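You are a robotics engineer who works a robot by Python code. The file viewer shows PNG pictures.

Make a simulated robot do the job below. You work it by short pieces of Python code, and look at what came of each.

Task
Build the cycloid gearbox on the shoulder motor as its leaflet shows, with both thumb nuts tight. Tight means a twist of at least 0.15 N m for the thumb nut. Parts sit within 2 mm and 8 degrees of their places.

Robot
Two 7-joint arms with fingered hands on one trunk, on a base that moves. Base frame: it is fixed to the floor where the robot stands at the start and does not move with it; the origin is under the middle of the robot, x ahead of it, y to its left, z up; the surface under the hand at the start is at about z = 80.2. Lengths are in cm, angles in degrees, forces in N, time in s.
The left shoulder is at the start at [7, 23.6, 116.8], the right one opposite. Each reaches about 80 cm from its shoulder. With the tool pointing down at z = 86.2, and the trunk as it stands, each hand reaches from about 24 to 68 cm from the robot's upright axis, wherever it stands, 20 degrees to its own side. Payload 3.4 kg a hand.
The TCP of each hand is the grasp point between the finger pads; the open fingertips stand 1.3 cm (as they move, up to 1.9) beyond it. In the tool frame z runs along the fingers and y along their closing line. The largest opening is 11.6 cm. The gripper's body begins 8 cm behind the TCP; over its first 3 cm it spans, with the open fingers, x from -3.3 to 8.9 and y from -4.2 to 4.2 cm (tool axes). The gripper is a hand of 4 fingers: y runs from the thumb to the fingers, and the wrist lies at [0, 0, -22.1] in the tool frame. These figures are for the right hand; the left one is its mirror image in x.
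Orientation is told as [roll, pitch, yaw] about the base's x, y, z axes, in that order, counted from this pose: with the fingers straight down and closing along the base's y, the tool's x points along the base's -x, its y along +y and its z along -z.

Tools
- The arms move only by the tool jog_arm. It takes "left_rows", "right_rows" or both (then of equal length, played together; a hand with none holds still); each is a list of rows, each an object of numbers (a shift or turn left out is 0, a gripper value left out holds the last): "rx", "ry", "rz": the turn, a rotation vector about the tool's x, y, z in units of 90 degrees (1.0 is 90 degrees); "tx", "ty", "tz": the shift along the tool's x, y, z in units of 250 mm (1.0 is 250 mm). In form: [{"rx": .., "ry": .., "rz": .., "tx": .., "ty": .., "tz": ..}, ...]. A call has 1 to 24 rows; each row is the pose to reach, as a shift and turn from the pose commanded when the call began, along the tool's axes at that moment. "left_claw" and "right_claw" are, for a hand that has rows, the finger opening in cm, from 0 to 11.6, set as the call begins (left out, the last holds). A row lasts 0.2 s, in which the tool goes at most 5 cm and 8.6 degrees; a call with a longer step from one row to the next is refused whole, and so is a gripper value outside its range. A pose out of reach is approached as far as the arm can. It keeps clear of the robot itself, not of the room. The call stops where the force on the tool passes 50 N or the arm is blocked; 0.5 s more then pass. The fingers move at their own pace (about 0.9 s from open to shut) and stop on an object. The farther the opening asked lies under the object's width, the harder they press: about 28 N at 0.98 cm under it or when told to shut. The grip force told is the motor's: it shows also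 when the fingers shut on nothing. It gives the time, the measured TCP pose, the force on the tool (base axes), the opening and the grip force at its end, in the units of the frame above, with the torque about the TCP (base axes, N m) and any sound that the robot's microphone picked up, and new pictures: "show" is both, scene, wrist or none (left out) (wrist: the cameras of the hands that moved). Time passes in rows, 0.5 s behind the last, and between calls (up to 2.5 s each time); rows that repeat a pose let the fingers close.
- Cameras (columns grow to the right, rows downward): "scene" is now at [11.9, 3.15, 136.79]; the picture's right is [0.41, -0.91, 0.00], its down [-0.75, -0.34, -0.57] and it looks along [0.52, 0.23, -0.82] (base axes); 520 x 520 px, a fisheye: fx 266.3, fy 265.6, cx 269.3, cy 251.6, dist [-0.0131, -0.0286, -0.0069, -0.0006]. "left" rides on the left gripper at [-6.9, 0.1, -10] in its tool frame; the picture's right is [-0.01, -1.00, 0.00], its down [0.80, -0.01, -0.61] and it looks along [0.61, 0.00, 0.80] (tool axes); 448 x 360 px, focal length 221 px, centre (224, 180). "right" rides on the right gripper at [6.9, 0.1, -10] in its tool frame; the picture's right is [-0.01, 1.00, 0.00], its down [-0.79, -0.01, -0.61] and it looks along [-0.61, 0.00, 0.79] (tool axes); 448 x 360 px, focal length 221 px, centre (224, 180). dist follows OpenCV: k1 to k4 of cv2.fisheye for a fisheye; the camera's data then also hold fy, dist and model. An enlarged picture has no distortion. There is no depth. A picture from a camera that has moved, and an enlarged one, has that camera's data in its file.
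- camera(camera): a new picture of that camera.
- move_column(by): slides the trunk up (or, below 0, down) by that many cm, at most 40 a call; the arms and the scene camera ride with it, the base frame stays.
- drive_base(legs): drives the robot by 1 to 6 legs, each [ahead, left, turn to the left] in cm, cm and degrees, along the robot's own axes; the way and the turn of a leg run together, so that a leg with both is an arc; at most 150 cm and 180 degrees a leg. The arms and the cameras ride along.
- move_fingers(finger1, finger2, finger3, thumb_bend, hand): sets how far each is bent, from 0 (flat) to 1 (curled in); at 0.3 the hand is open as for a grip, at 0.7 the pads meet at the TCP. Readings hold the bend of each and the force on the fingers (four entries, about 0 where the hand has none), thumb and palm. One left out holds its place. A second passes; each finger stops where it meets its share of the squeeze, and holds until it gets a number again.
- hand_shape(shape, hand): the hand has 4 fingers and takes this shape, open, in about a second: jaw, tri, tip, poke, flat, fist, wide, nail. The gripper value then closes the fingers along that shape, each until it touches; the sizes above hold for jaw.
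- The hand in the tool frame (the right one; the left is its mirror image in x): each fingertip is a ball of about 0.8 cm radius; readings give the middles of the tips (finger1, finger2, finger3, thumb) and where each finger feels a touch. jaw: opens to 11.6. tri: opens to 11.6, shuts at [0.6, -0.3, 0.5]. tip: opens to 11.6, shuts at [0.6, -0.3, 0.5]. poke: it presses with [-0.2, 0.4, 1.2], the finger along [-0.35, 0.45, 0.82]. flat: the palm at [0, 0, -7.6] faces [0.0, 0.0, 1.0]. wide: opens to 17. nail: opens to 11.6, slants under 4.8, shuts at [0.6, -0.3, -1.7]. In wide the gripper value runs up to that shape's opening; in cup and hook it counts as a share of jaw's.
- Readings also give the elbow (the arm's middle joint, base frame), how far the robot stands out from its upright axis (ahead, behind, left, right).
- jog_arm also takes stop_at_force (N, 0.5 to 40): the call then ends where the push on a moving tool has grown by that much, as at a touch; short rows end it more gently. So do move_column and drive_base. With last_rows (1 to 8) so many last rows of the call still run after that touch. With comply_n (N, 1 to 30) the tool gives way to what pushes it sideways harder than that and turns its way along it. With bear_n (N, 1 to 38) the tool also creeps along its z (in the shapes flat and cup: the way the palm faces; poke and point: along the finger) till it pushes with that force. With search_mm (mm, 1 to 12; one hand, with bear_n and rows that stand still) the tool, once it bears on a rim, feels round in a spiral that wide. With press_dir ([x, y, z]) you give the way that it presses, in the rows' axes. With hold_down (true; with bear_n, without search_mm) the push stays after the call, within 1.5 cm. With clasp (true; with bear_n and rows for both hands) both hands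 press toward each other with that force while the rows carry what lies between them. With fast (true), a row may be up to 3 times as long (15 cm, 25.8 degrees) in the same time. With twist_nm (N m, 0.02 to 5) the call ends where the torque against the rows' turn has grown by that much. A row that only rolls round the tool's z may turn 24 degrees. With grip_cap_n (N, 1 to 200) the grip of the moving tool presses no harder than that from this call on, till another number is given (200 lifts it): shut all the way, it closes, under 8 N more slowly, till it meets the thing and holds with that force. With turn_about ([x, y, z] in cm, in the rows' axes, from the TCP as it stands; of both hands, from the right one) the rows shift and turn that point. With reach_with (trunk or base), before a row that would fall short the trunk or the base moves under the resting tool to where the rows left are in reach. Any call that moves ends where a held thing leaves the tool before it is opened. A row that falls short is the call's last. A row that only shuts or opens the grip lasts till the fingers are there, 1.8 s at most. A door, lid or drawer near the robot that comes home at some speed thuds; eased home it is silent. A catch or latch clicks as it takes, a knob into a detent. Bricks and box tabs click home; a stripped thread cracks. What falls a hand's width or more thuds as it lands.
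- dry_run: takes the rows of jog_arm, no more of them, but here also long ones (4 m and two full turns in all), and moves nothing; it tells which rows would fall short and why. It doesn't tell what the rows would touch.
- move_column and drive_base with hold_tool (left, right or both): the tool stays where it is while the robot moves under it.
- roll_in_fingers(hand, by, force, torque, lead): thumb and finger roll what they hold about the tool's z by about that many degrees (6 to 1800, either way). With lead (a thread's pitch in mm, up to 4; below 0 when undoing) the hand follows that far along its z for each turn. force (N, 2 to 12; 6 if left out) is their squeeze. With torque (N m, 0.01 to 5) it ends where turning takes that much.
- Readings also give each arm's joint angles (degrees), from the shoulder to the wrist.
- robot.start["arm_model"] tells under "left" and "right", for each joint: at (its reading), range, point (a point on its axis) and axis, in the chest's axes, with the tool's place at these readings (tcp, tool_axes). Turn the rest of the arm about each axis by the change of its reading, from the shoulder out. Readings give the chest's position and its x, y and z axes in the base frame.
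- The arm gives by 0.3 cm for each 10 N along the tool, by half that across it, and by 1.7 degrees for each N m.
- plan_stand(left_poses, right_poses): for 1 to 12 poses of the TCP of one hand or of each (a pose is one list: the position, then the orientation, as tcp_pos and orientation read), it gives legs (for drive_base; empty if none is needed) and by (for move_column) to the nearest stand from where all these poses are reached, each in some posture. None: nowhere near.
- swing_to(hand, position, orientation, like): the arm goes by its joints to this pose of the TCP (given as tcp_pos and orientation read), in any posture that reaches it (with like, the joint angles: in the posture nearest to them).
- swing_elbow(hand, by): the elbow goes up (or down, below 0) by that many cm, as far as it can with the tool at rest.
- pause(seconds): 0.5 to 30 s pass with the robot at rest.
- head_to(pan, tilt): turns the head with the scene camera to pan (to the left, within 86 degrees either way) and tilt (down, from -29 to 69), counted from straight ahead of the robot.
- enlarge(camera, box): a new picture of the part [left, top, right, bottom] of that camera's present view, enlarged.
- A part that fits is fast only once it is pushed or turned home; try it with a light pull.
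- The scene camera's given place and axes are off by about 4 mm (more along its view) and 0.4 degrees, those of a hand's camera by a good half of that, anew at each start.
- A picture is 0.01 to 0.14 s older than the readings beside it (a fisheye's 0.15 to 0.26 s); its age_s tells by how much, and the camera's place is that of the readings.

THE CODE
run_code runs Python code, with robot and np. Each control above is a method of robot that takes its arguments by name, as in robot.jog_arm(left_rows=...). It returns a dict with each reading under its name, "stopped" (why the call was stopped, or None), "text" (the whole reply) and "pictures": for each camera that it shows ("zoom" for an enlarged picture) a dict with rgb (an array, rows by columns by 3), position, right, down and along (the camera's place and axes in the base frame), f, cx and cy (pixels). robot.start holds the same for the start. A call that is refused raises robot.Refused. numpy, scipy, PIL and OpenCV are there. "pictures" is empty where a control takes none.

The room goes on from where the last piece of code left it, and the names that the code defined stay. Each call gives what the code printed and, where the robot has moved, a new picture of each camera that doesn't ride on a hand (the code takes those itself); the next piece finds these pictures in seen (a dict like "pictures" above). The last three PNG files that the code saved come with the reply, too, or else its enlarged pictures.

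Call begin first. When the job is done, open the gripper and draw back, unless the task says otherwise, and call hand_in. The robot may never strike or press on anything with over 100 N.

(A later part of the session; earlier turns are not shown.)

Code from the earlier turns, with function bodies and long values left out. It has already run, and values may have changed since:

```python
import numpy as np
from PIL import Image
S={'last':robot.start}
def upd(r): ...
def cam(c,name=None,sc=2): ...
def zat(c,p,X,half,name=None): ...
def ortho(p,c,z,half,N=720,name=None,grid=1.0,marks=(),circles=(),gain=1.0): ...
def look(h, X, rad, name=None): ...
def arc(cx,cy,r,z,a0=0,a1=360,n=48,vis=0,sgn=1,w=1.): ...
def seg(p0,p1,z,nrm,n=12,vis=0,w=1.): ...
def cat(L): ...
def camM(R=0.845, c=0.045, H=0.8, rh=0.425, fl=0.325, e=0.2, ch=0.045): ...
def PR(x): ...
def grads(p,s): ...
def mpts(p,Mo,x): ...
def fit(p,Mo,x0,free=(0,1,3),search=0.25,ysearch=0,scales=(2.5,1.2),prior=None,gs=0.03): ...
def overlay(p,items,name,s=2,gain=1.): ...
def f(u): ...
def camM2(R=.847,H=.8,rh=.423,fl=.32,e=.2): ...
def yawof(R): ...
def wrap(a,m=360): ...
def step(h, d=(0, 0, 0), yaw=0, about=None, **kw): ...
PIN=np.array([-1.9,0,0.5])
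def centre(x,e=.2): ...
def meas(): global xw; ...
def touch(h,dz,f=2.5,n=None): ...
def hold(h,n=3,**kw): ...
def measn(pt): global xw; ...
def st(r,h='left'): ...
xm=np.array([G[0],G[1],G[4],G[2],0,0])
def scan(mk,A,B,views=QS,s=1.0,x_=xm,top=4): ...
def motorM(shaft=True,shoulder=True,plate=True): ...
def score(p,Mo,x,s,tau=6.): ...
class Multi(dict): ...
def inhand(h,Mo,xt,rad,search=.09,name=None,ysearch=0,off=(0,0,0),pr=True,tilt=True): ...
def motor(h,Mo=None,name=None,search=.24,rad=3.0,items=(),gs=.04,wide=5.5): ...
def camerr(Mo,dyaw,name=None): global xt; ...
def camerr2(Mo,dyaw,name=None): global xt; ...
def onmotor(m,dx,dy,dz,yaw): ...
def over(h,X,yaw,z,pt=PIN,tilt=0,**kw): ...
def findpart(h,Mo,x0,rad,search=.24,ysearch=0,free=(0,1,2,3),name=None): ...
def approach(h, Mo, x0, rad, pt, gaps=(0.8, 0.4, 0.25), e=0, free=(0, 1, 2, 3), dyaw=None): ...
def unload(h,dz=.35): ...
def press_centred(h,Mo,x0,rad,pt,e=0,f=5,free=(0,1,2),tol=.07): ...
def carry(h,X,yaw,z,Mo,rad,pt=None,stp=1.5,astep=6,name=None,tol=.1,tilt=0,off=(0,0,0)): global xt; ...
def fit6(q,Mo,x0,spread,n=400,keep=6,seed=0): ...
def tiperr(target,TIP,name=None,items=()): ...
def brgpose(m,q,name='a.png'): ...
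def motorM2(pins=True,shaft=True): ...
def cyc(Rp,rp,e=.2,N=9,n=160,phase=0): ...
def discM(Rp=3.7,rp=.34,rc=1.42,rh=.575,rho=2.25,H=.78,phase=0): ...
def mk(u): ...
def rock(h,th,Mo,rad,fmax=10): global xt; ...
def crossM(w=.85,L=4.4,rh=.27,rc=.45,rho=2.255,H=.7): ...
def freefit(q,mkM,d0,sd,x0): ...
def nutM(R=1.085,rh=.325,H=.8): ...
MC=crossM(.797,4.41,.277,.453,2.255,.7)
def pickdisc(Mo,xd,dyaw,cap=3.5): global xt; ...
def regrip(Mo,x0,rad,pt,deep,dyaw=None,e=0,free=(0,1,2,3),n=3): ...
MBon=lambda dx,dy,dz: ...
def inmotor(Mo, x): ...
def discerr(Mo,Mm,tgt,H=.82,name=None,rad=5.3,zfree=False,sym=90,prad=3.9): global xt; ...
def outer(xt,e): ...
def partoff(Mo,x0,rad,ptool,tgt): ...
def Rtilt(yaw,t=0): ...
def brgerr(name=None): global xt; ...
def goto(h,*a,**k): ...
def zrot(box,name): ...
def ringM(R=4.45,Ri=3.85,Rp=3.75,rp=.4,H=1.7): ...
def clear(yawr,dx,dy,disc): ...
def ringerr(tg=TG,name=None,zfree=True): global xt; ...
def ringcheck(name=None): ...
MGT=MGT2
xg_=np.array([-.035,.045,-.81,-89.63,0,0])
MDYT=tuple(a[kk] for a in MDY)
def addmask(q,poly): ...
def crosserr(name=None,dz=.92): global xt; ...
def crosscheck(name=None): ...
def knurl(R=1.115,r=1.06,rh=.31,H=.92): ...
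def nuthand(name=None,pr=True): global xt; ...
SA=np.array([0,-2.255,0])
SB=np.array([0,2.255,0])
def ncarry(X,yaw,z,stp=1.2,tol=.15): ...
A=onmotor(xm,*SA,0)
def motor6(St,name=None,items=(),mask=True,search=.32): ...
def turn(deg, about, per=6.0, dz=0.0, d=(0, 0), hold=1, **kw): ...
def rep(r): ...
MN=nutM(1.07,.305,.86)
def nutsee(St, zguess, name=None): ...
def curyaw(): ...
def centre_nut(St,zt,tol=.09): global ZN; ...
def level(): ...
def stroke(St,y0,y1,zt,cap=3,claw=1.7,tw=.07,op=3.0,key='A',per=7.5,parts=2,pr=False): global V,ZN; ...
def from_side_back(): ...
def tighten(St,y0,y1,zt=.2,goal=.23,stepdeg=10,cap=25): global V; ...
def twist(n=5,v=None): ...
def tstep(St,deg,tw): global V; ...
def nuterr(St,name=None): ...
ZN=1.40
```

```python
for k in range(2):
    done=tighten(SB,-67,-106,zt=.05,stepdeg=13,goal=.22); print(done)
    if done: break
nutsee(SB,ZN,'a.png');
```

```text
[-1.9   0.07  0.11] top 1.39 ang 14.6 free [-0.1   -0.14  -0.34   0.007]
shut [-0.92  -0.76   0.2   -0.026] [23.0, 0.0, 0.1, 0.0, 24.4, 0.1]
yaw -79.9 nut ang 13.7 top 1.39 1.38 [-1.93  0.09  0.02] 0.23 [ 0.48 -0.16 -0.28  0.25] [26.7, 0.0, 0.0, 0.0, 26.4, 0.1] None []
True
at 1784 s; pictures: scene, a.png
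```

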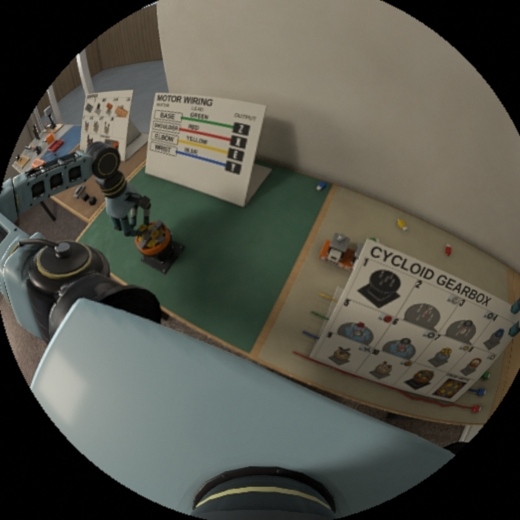

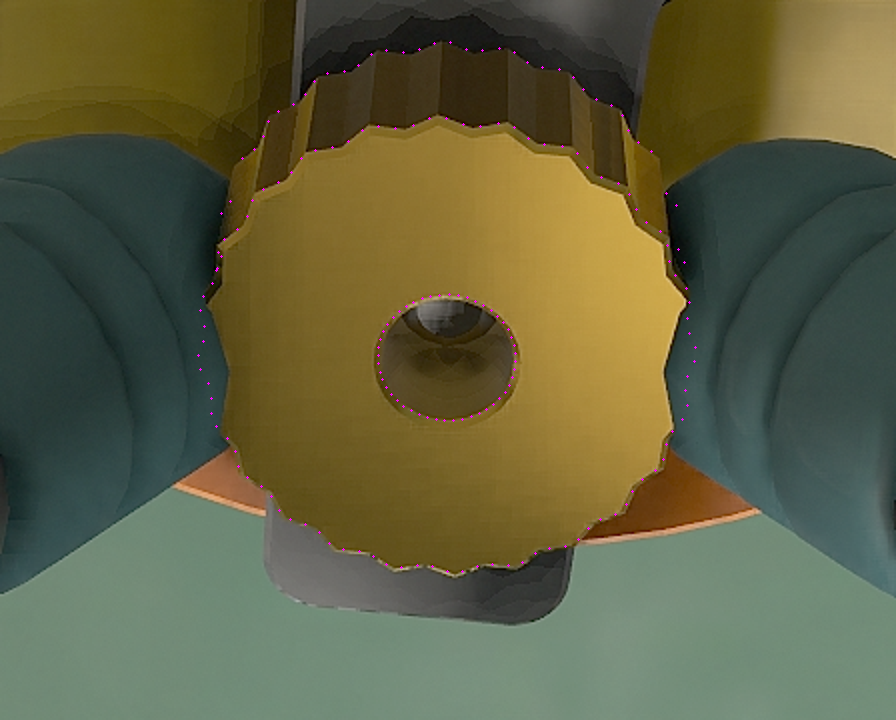

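```python
r,t=tstep(SB,12,.1)
r=hold('left',4,claw=3.0); step('left',[0,0,1.0],step=.5); print(nutsee(SB,ZN)[:5]); step('left',[0,0,2.3],step=1)
over('left',xm,-170,94.5,pt=PIN); over('left',A,-252,94.3,pt=PIN); over('left',A,-252,92.5,pt=PIN,step=.7)
SO=np.array([-.033,.02,0]); ZN=1.37; V,z1,z2,ang,s=centre_nut(SA,.5); print(V,ang)
done=tighten(SA,-252,-279,zt=.03,stepdeg=9,goal=.23); print(done)
nutsee(SA,ZN,'a.png');
```

```text
yaw -92.2 nut ang 10.6 top 1.37 1.37 [-2.14 -0.06  0.02] 0.17 [ 0.16   6.26  -0.22   0.147] [23.6, 0.0, 0.0, 0.1, 21.7, 0.0] None []
(array([-1.75734167,  0.05511455,  1.10139484]), np.float64(1.4015435330510684), np.float64(1.4592405286002759), np.float64(10.743611402509956), np.float64(1.3179081579317604))
[-1.91370395 -0.0384525   0.60969635] 11.793784800609751
[-1.94  0.02  0.06] top 1.38 ang 11.6 free [-0.16   0.08   0.5    0.026]
shut [ 0.82  -2.96   0.16   0.003] [22.1, 0.1, 0.0, 0.1, 22.1, 0.0]
yaw -260.8 nut ang 11.2 top 1.39 1.43 [-2.09  0.   -0.09] 0.05 [ 2.12 -1.84  0.56  0.11] [24.3, 0.1, 0.0, 0.1, 25.3, 0.1] None []
yaw -269.9 nut ang 11.0 top 1.37 1.40 [-1.95  0.01 -0.1 ] 0.11 [ 2.58  -0.94   0.9    0.152] [23.3, 0.1, 0.1, 0.1, 25.7, 0.0] None []
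yaw -278.8 nut ang 9.1 top 1.37 1.42 [-1.88 -0.05 -0.06] 0.18 [4.12  0.28  0.18  0.247] [24.3, 0.1, 0.0, 0.0, 27.9, 0.0] None []
True
at 1825 s; pictures: scene, a.png
```

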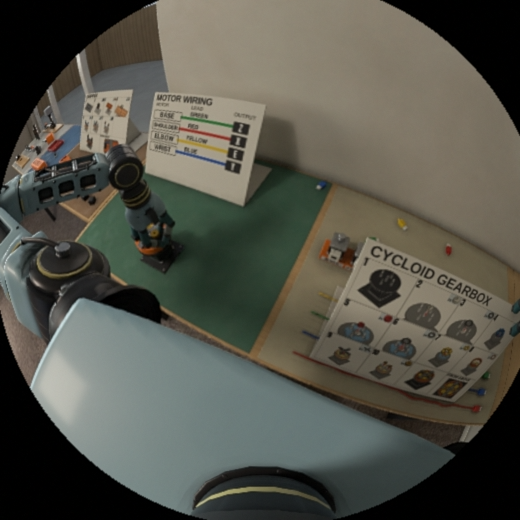

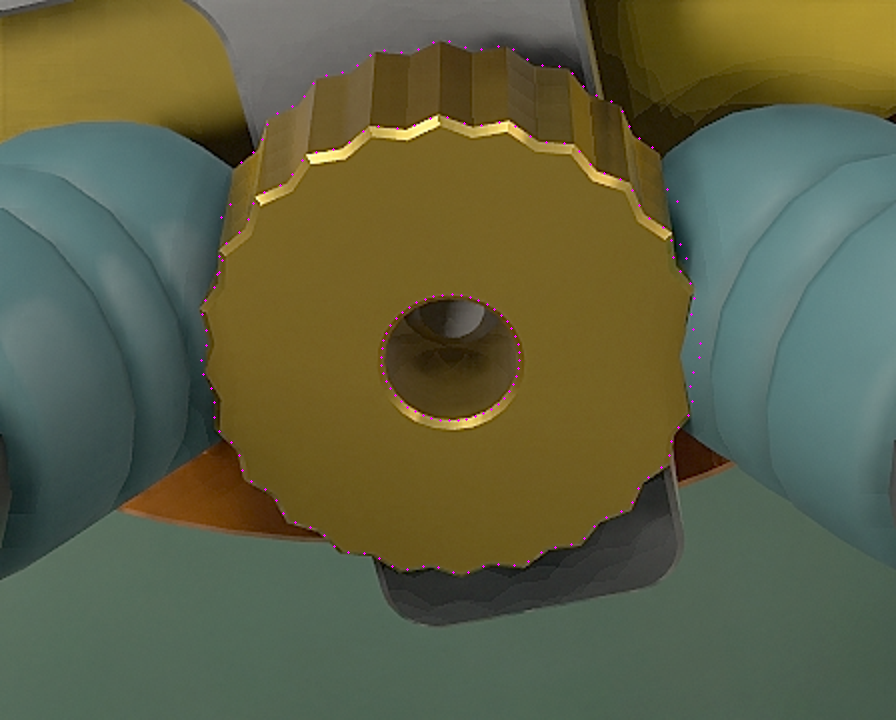

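```python
r=hold('left',4,claw=3.2); step('left',[0,0,3.3],step=.8)
goto('left',[32.5,48.6,94.5],[0,0,-176],cl=9)
qw=look('left',xm[:3]+[0,0,-.3],5.2)
x,s2=fit(qw,MC,onmotor(xm,0,0,.08,-90),search=.3,free=(0,1,2,3)); x,s2=fit(qw,MC,x,search=0,free=(0,1,2,3,4,5),scales=(1.5,1.))
m=np.r_[x[:3]-[0,0,.08],x[3]+90,0,0]; f=lambda x:np.r_[PR(m).T@(x[:3]-m[:3]),x[3]-m[3],x[4:]].round(3)
k=(np.minimum(np.abs(inmotor(MGT,xg_)[0][:,0]),np.abs(inmotor(MGT,xg_)[0][:,1]))>1.1); MGV=tuple(a[k] for a in MGT)
g,s3=fit(qw,MGV,onmotor(m,0,0,-.81,-89.6),search=.15,ysearch=4,free=(0,1,2,3))
k=(np.minimum(np.abs(MDYT[0][:,0]),np.abs(MDYT[0][:,1]))>1.2)&(np.hypot(MDYT[0][:,0],MDYT[0][:,1])>3); MYV=tuple(a[k] for a in MDYT)
y,s4=fit(qw,MYV,onmotor(m,0,.2,-.88,0),search=.12,free=(0,1,2,3))
print('cross',(x-xm).round(2),s2,'\nring',f(g),s3,'\nyellow',f(y),s4)
for St in (SA,SB):
    n,s=fit(qw,MN,onmotor(m,*(St+[0,0,1.38]),0),search=.12,free=(0,1,2)); print('nut',f(n)[:3],s)
overlay(qw,[(MC,x),(MGV,g),(MYV,y)],'a.png',gain=1.4); ortho(qw,m,m[2]-.3,5.5,name='o.png',grid=0,gain=1.3); print(S['last']['robot x, y, heading'])
```

```text
cross [ -0.07  -0.     0.21 -89.95  -0.01   0.14] 1.317230674113079 
ring [ -0.019   0.019  -0.845 -89.565   0.      0.   ] 1.527604382482066 
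yellow [ 0.047  0.212 -0.944  0.213  0.     0.   ] 1.7959243673242142
nut [ 0.025 -2.247  1.366] 1.508004155792721
nut [0.046 2.27  1.326] 1.544321940205337
[4.59, 2.59, -0.7]
at 1832 s; pictures: scene, a.png, o.png
```

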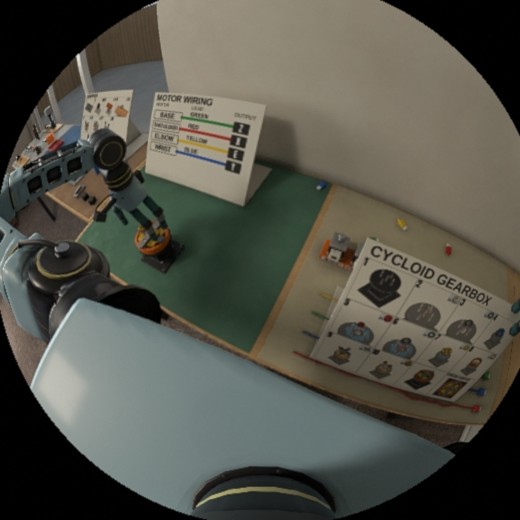

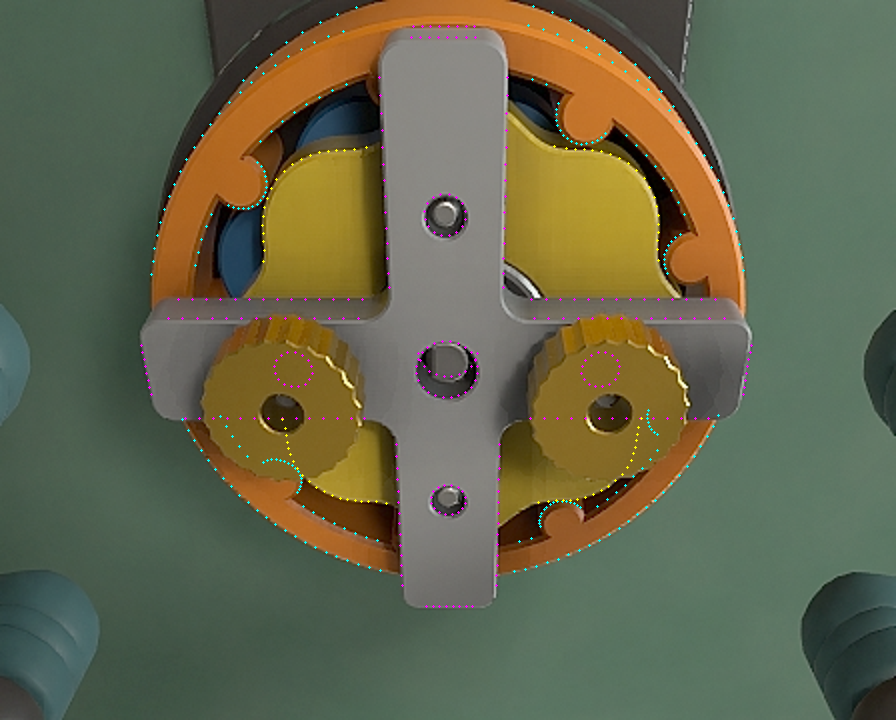

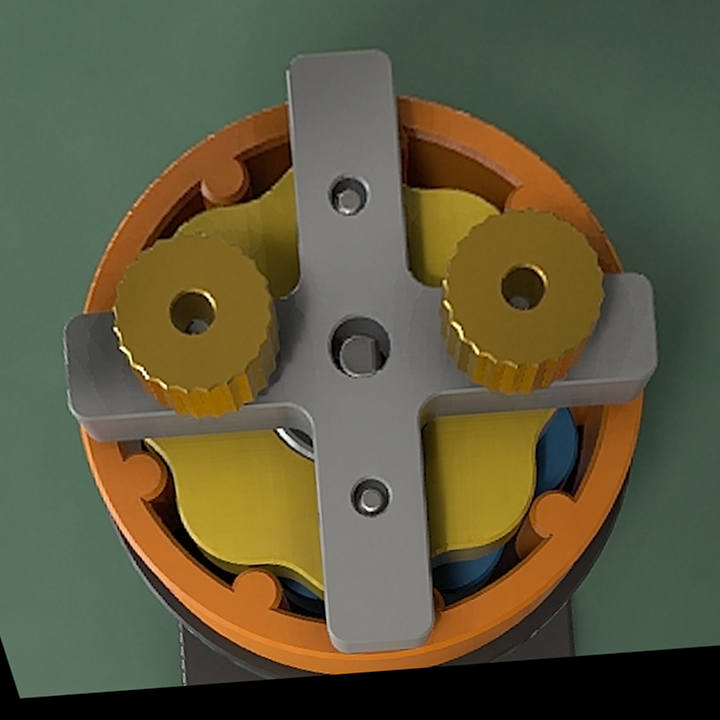

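```python
r=goto('left',[40,40,95.5],[0,0,-130],cl=8); r=goto('left',[42,37.5,94],[0,0,-50]); R=Rtilt(-50,45)
r=goto('left',[41.5,36.5,92],R=R); r=goto('left',[39.8,38,88.5],R=R,step=1,stop_at_force=5)
q=look('left',xm[:3]+[0,0,-.7],4.6); Image.fromarray((255*(q['rgb']/255.)**(1/1.4)).astype(np.uint8)).rotate(180).resize((896,720),Image.BICUBIC).save('a.png')
q=look('left',xm[:3]+[0,0,.3],2.6); Image.fromarray((255*(q['rgb']/255.)**(1/1.4)).astype(np.uint8)).rotate(180).resize((896,720),Image.BICUBIC).save('b.png')
```

```text
at 1841 s; pictures: scene, a.png, b.png
```

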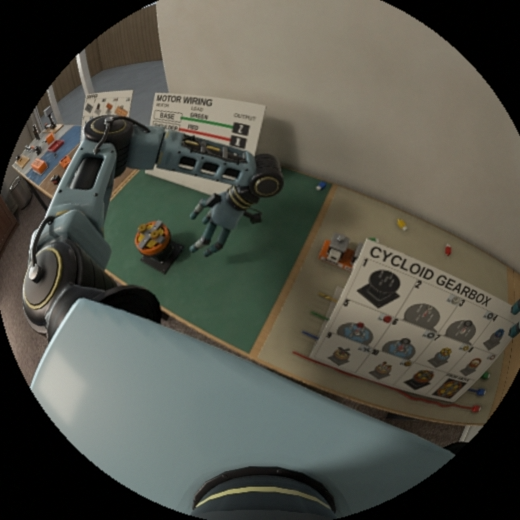

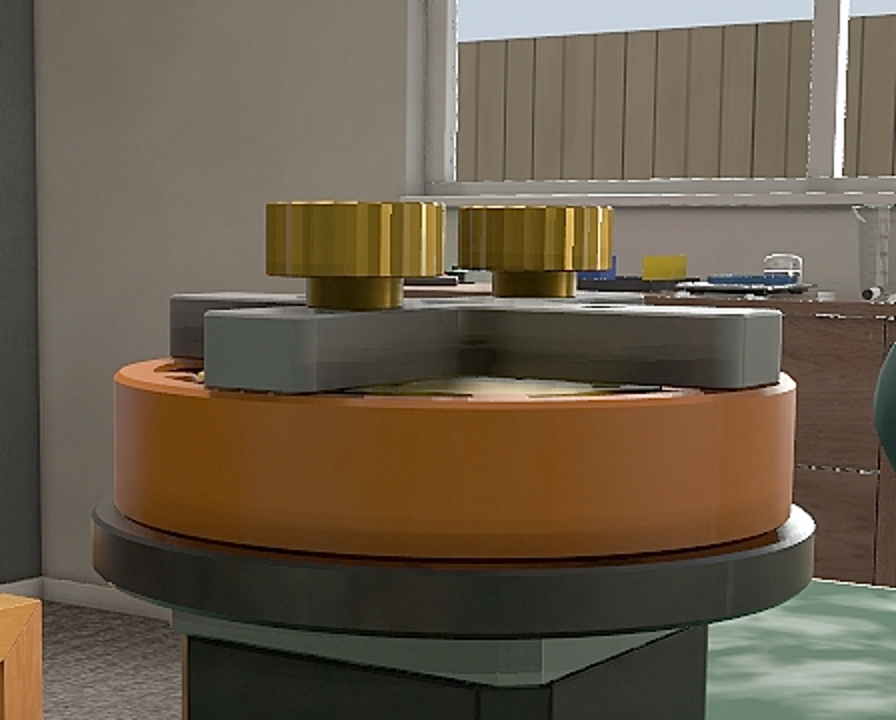

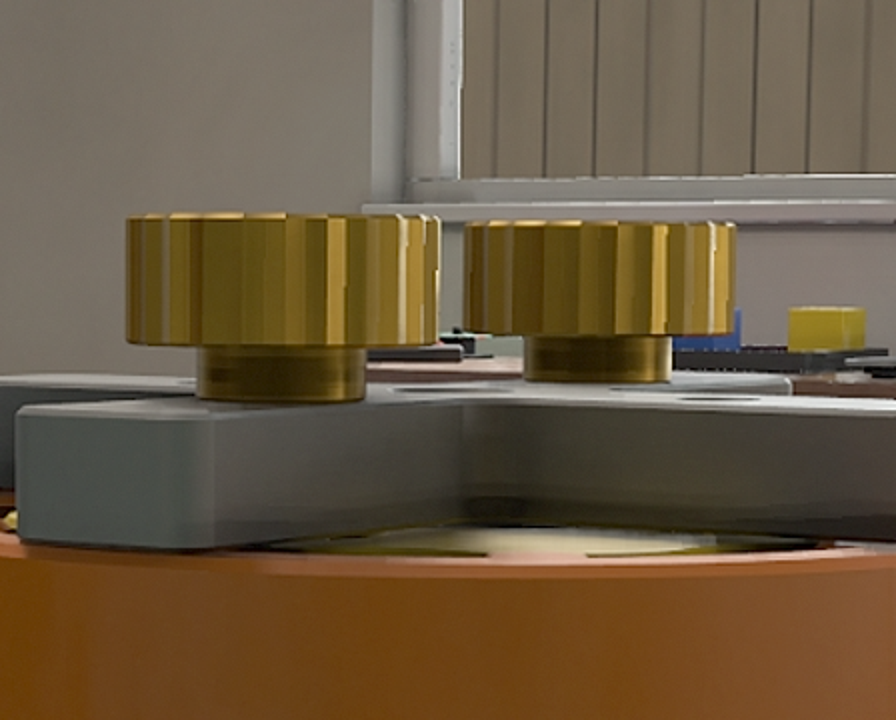

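```python
r=goto('left',[42,36,94],R=Rtilt(-50,45),step=1.5); r=goto('left',[43,35,98],[0,0,-60]); r=goto('left',[42,31,106],[0,0,-90],cl=9)
r=upd(robot.pause(seconds=3)); print(r['left_tcp_pos'],r['left_grip_width'],r['right_tcp_pos'],r['right_grip_width'],r['left_wrist_force'],r['right_wrist_force'])
p=cam('scene','s.png'); zat('scene',p,xm[:3],45,'a.png');
```

```text
[41.75, 30.93, 105.84] 8.9 [35.86, -26.3, 115.72] 6.99 [-1.0, 0.7, -0.5] [0.1, -0.5, -0.6]
at 1850 s; pictures: scene, s.png, a.png
```

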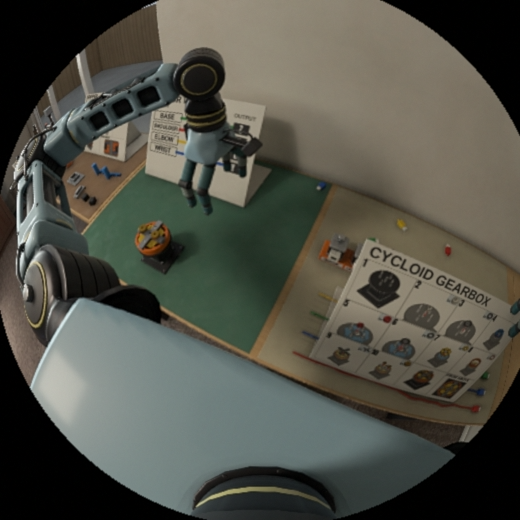

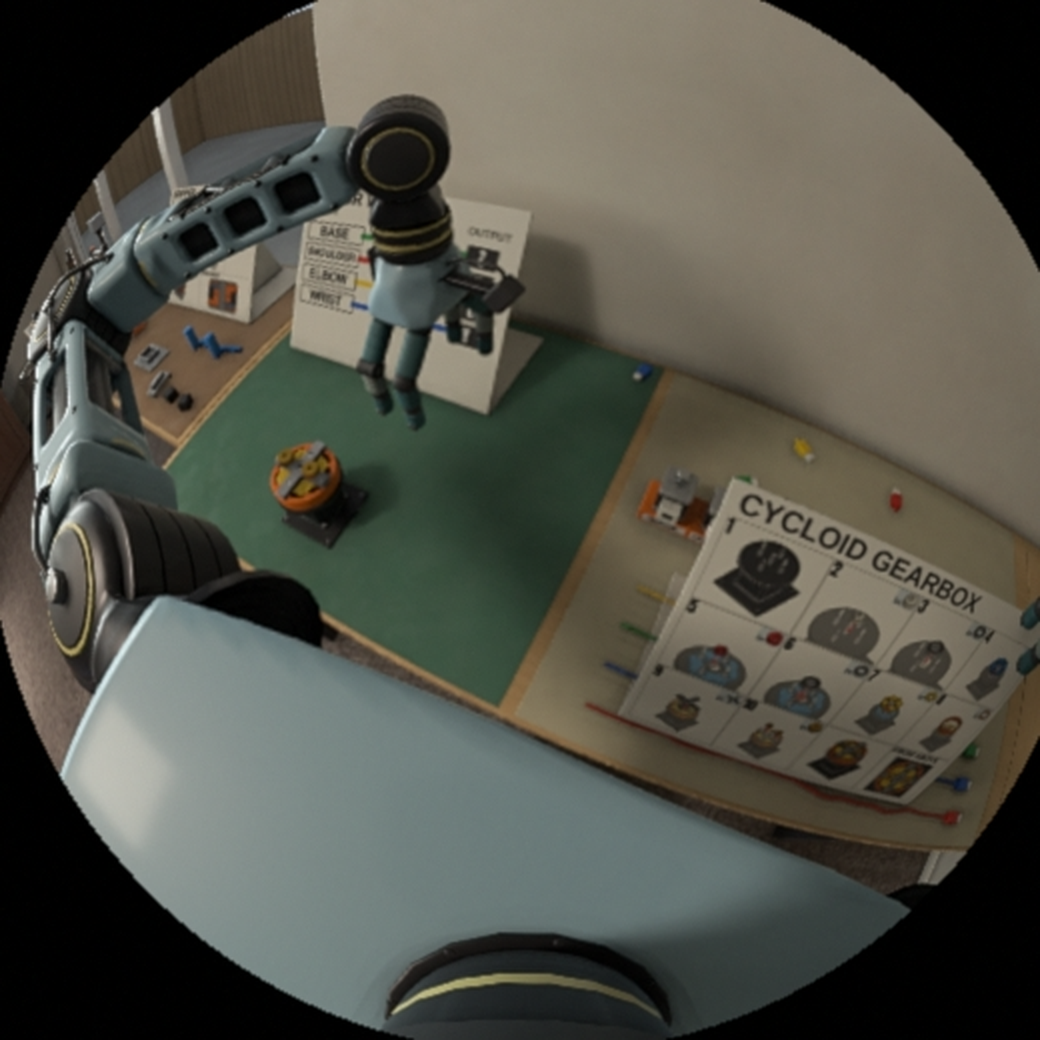

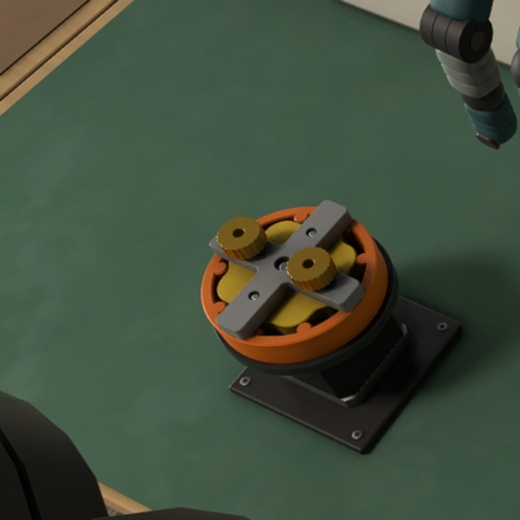

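Request:
hand_in()

```text
Handed in.
```

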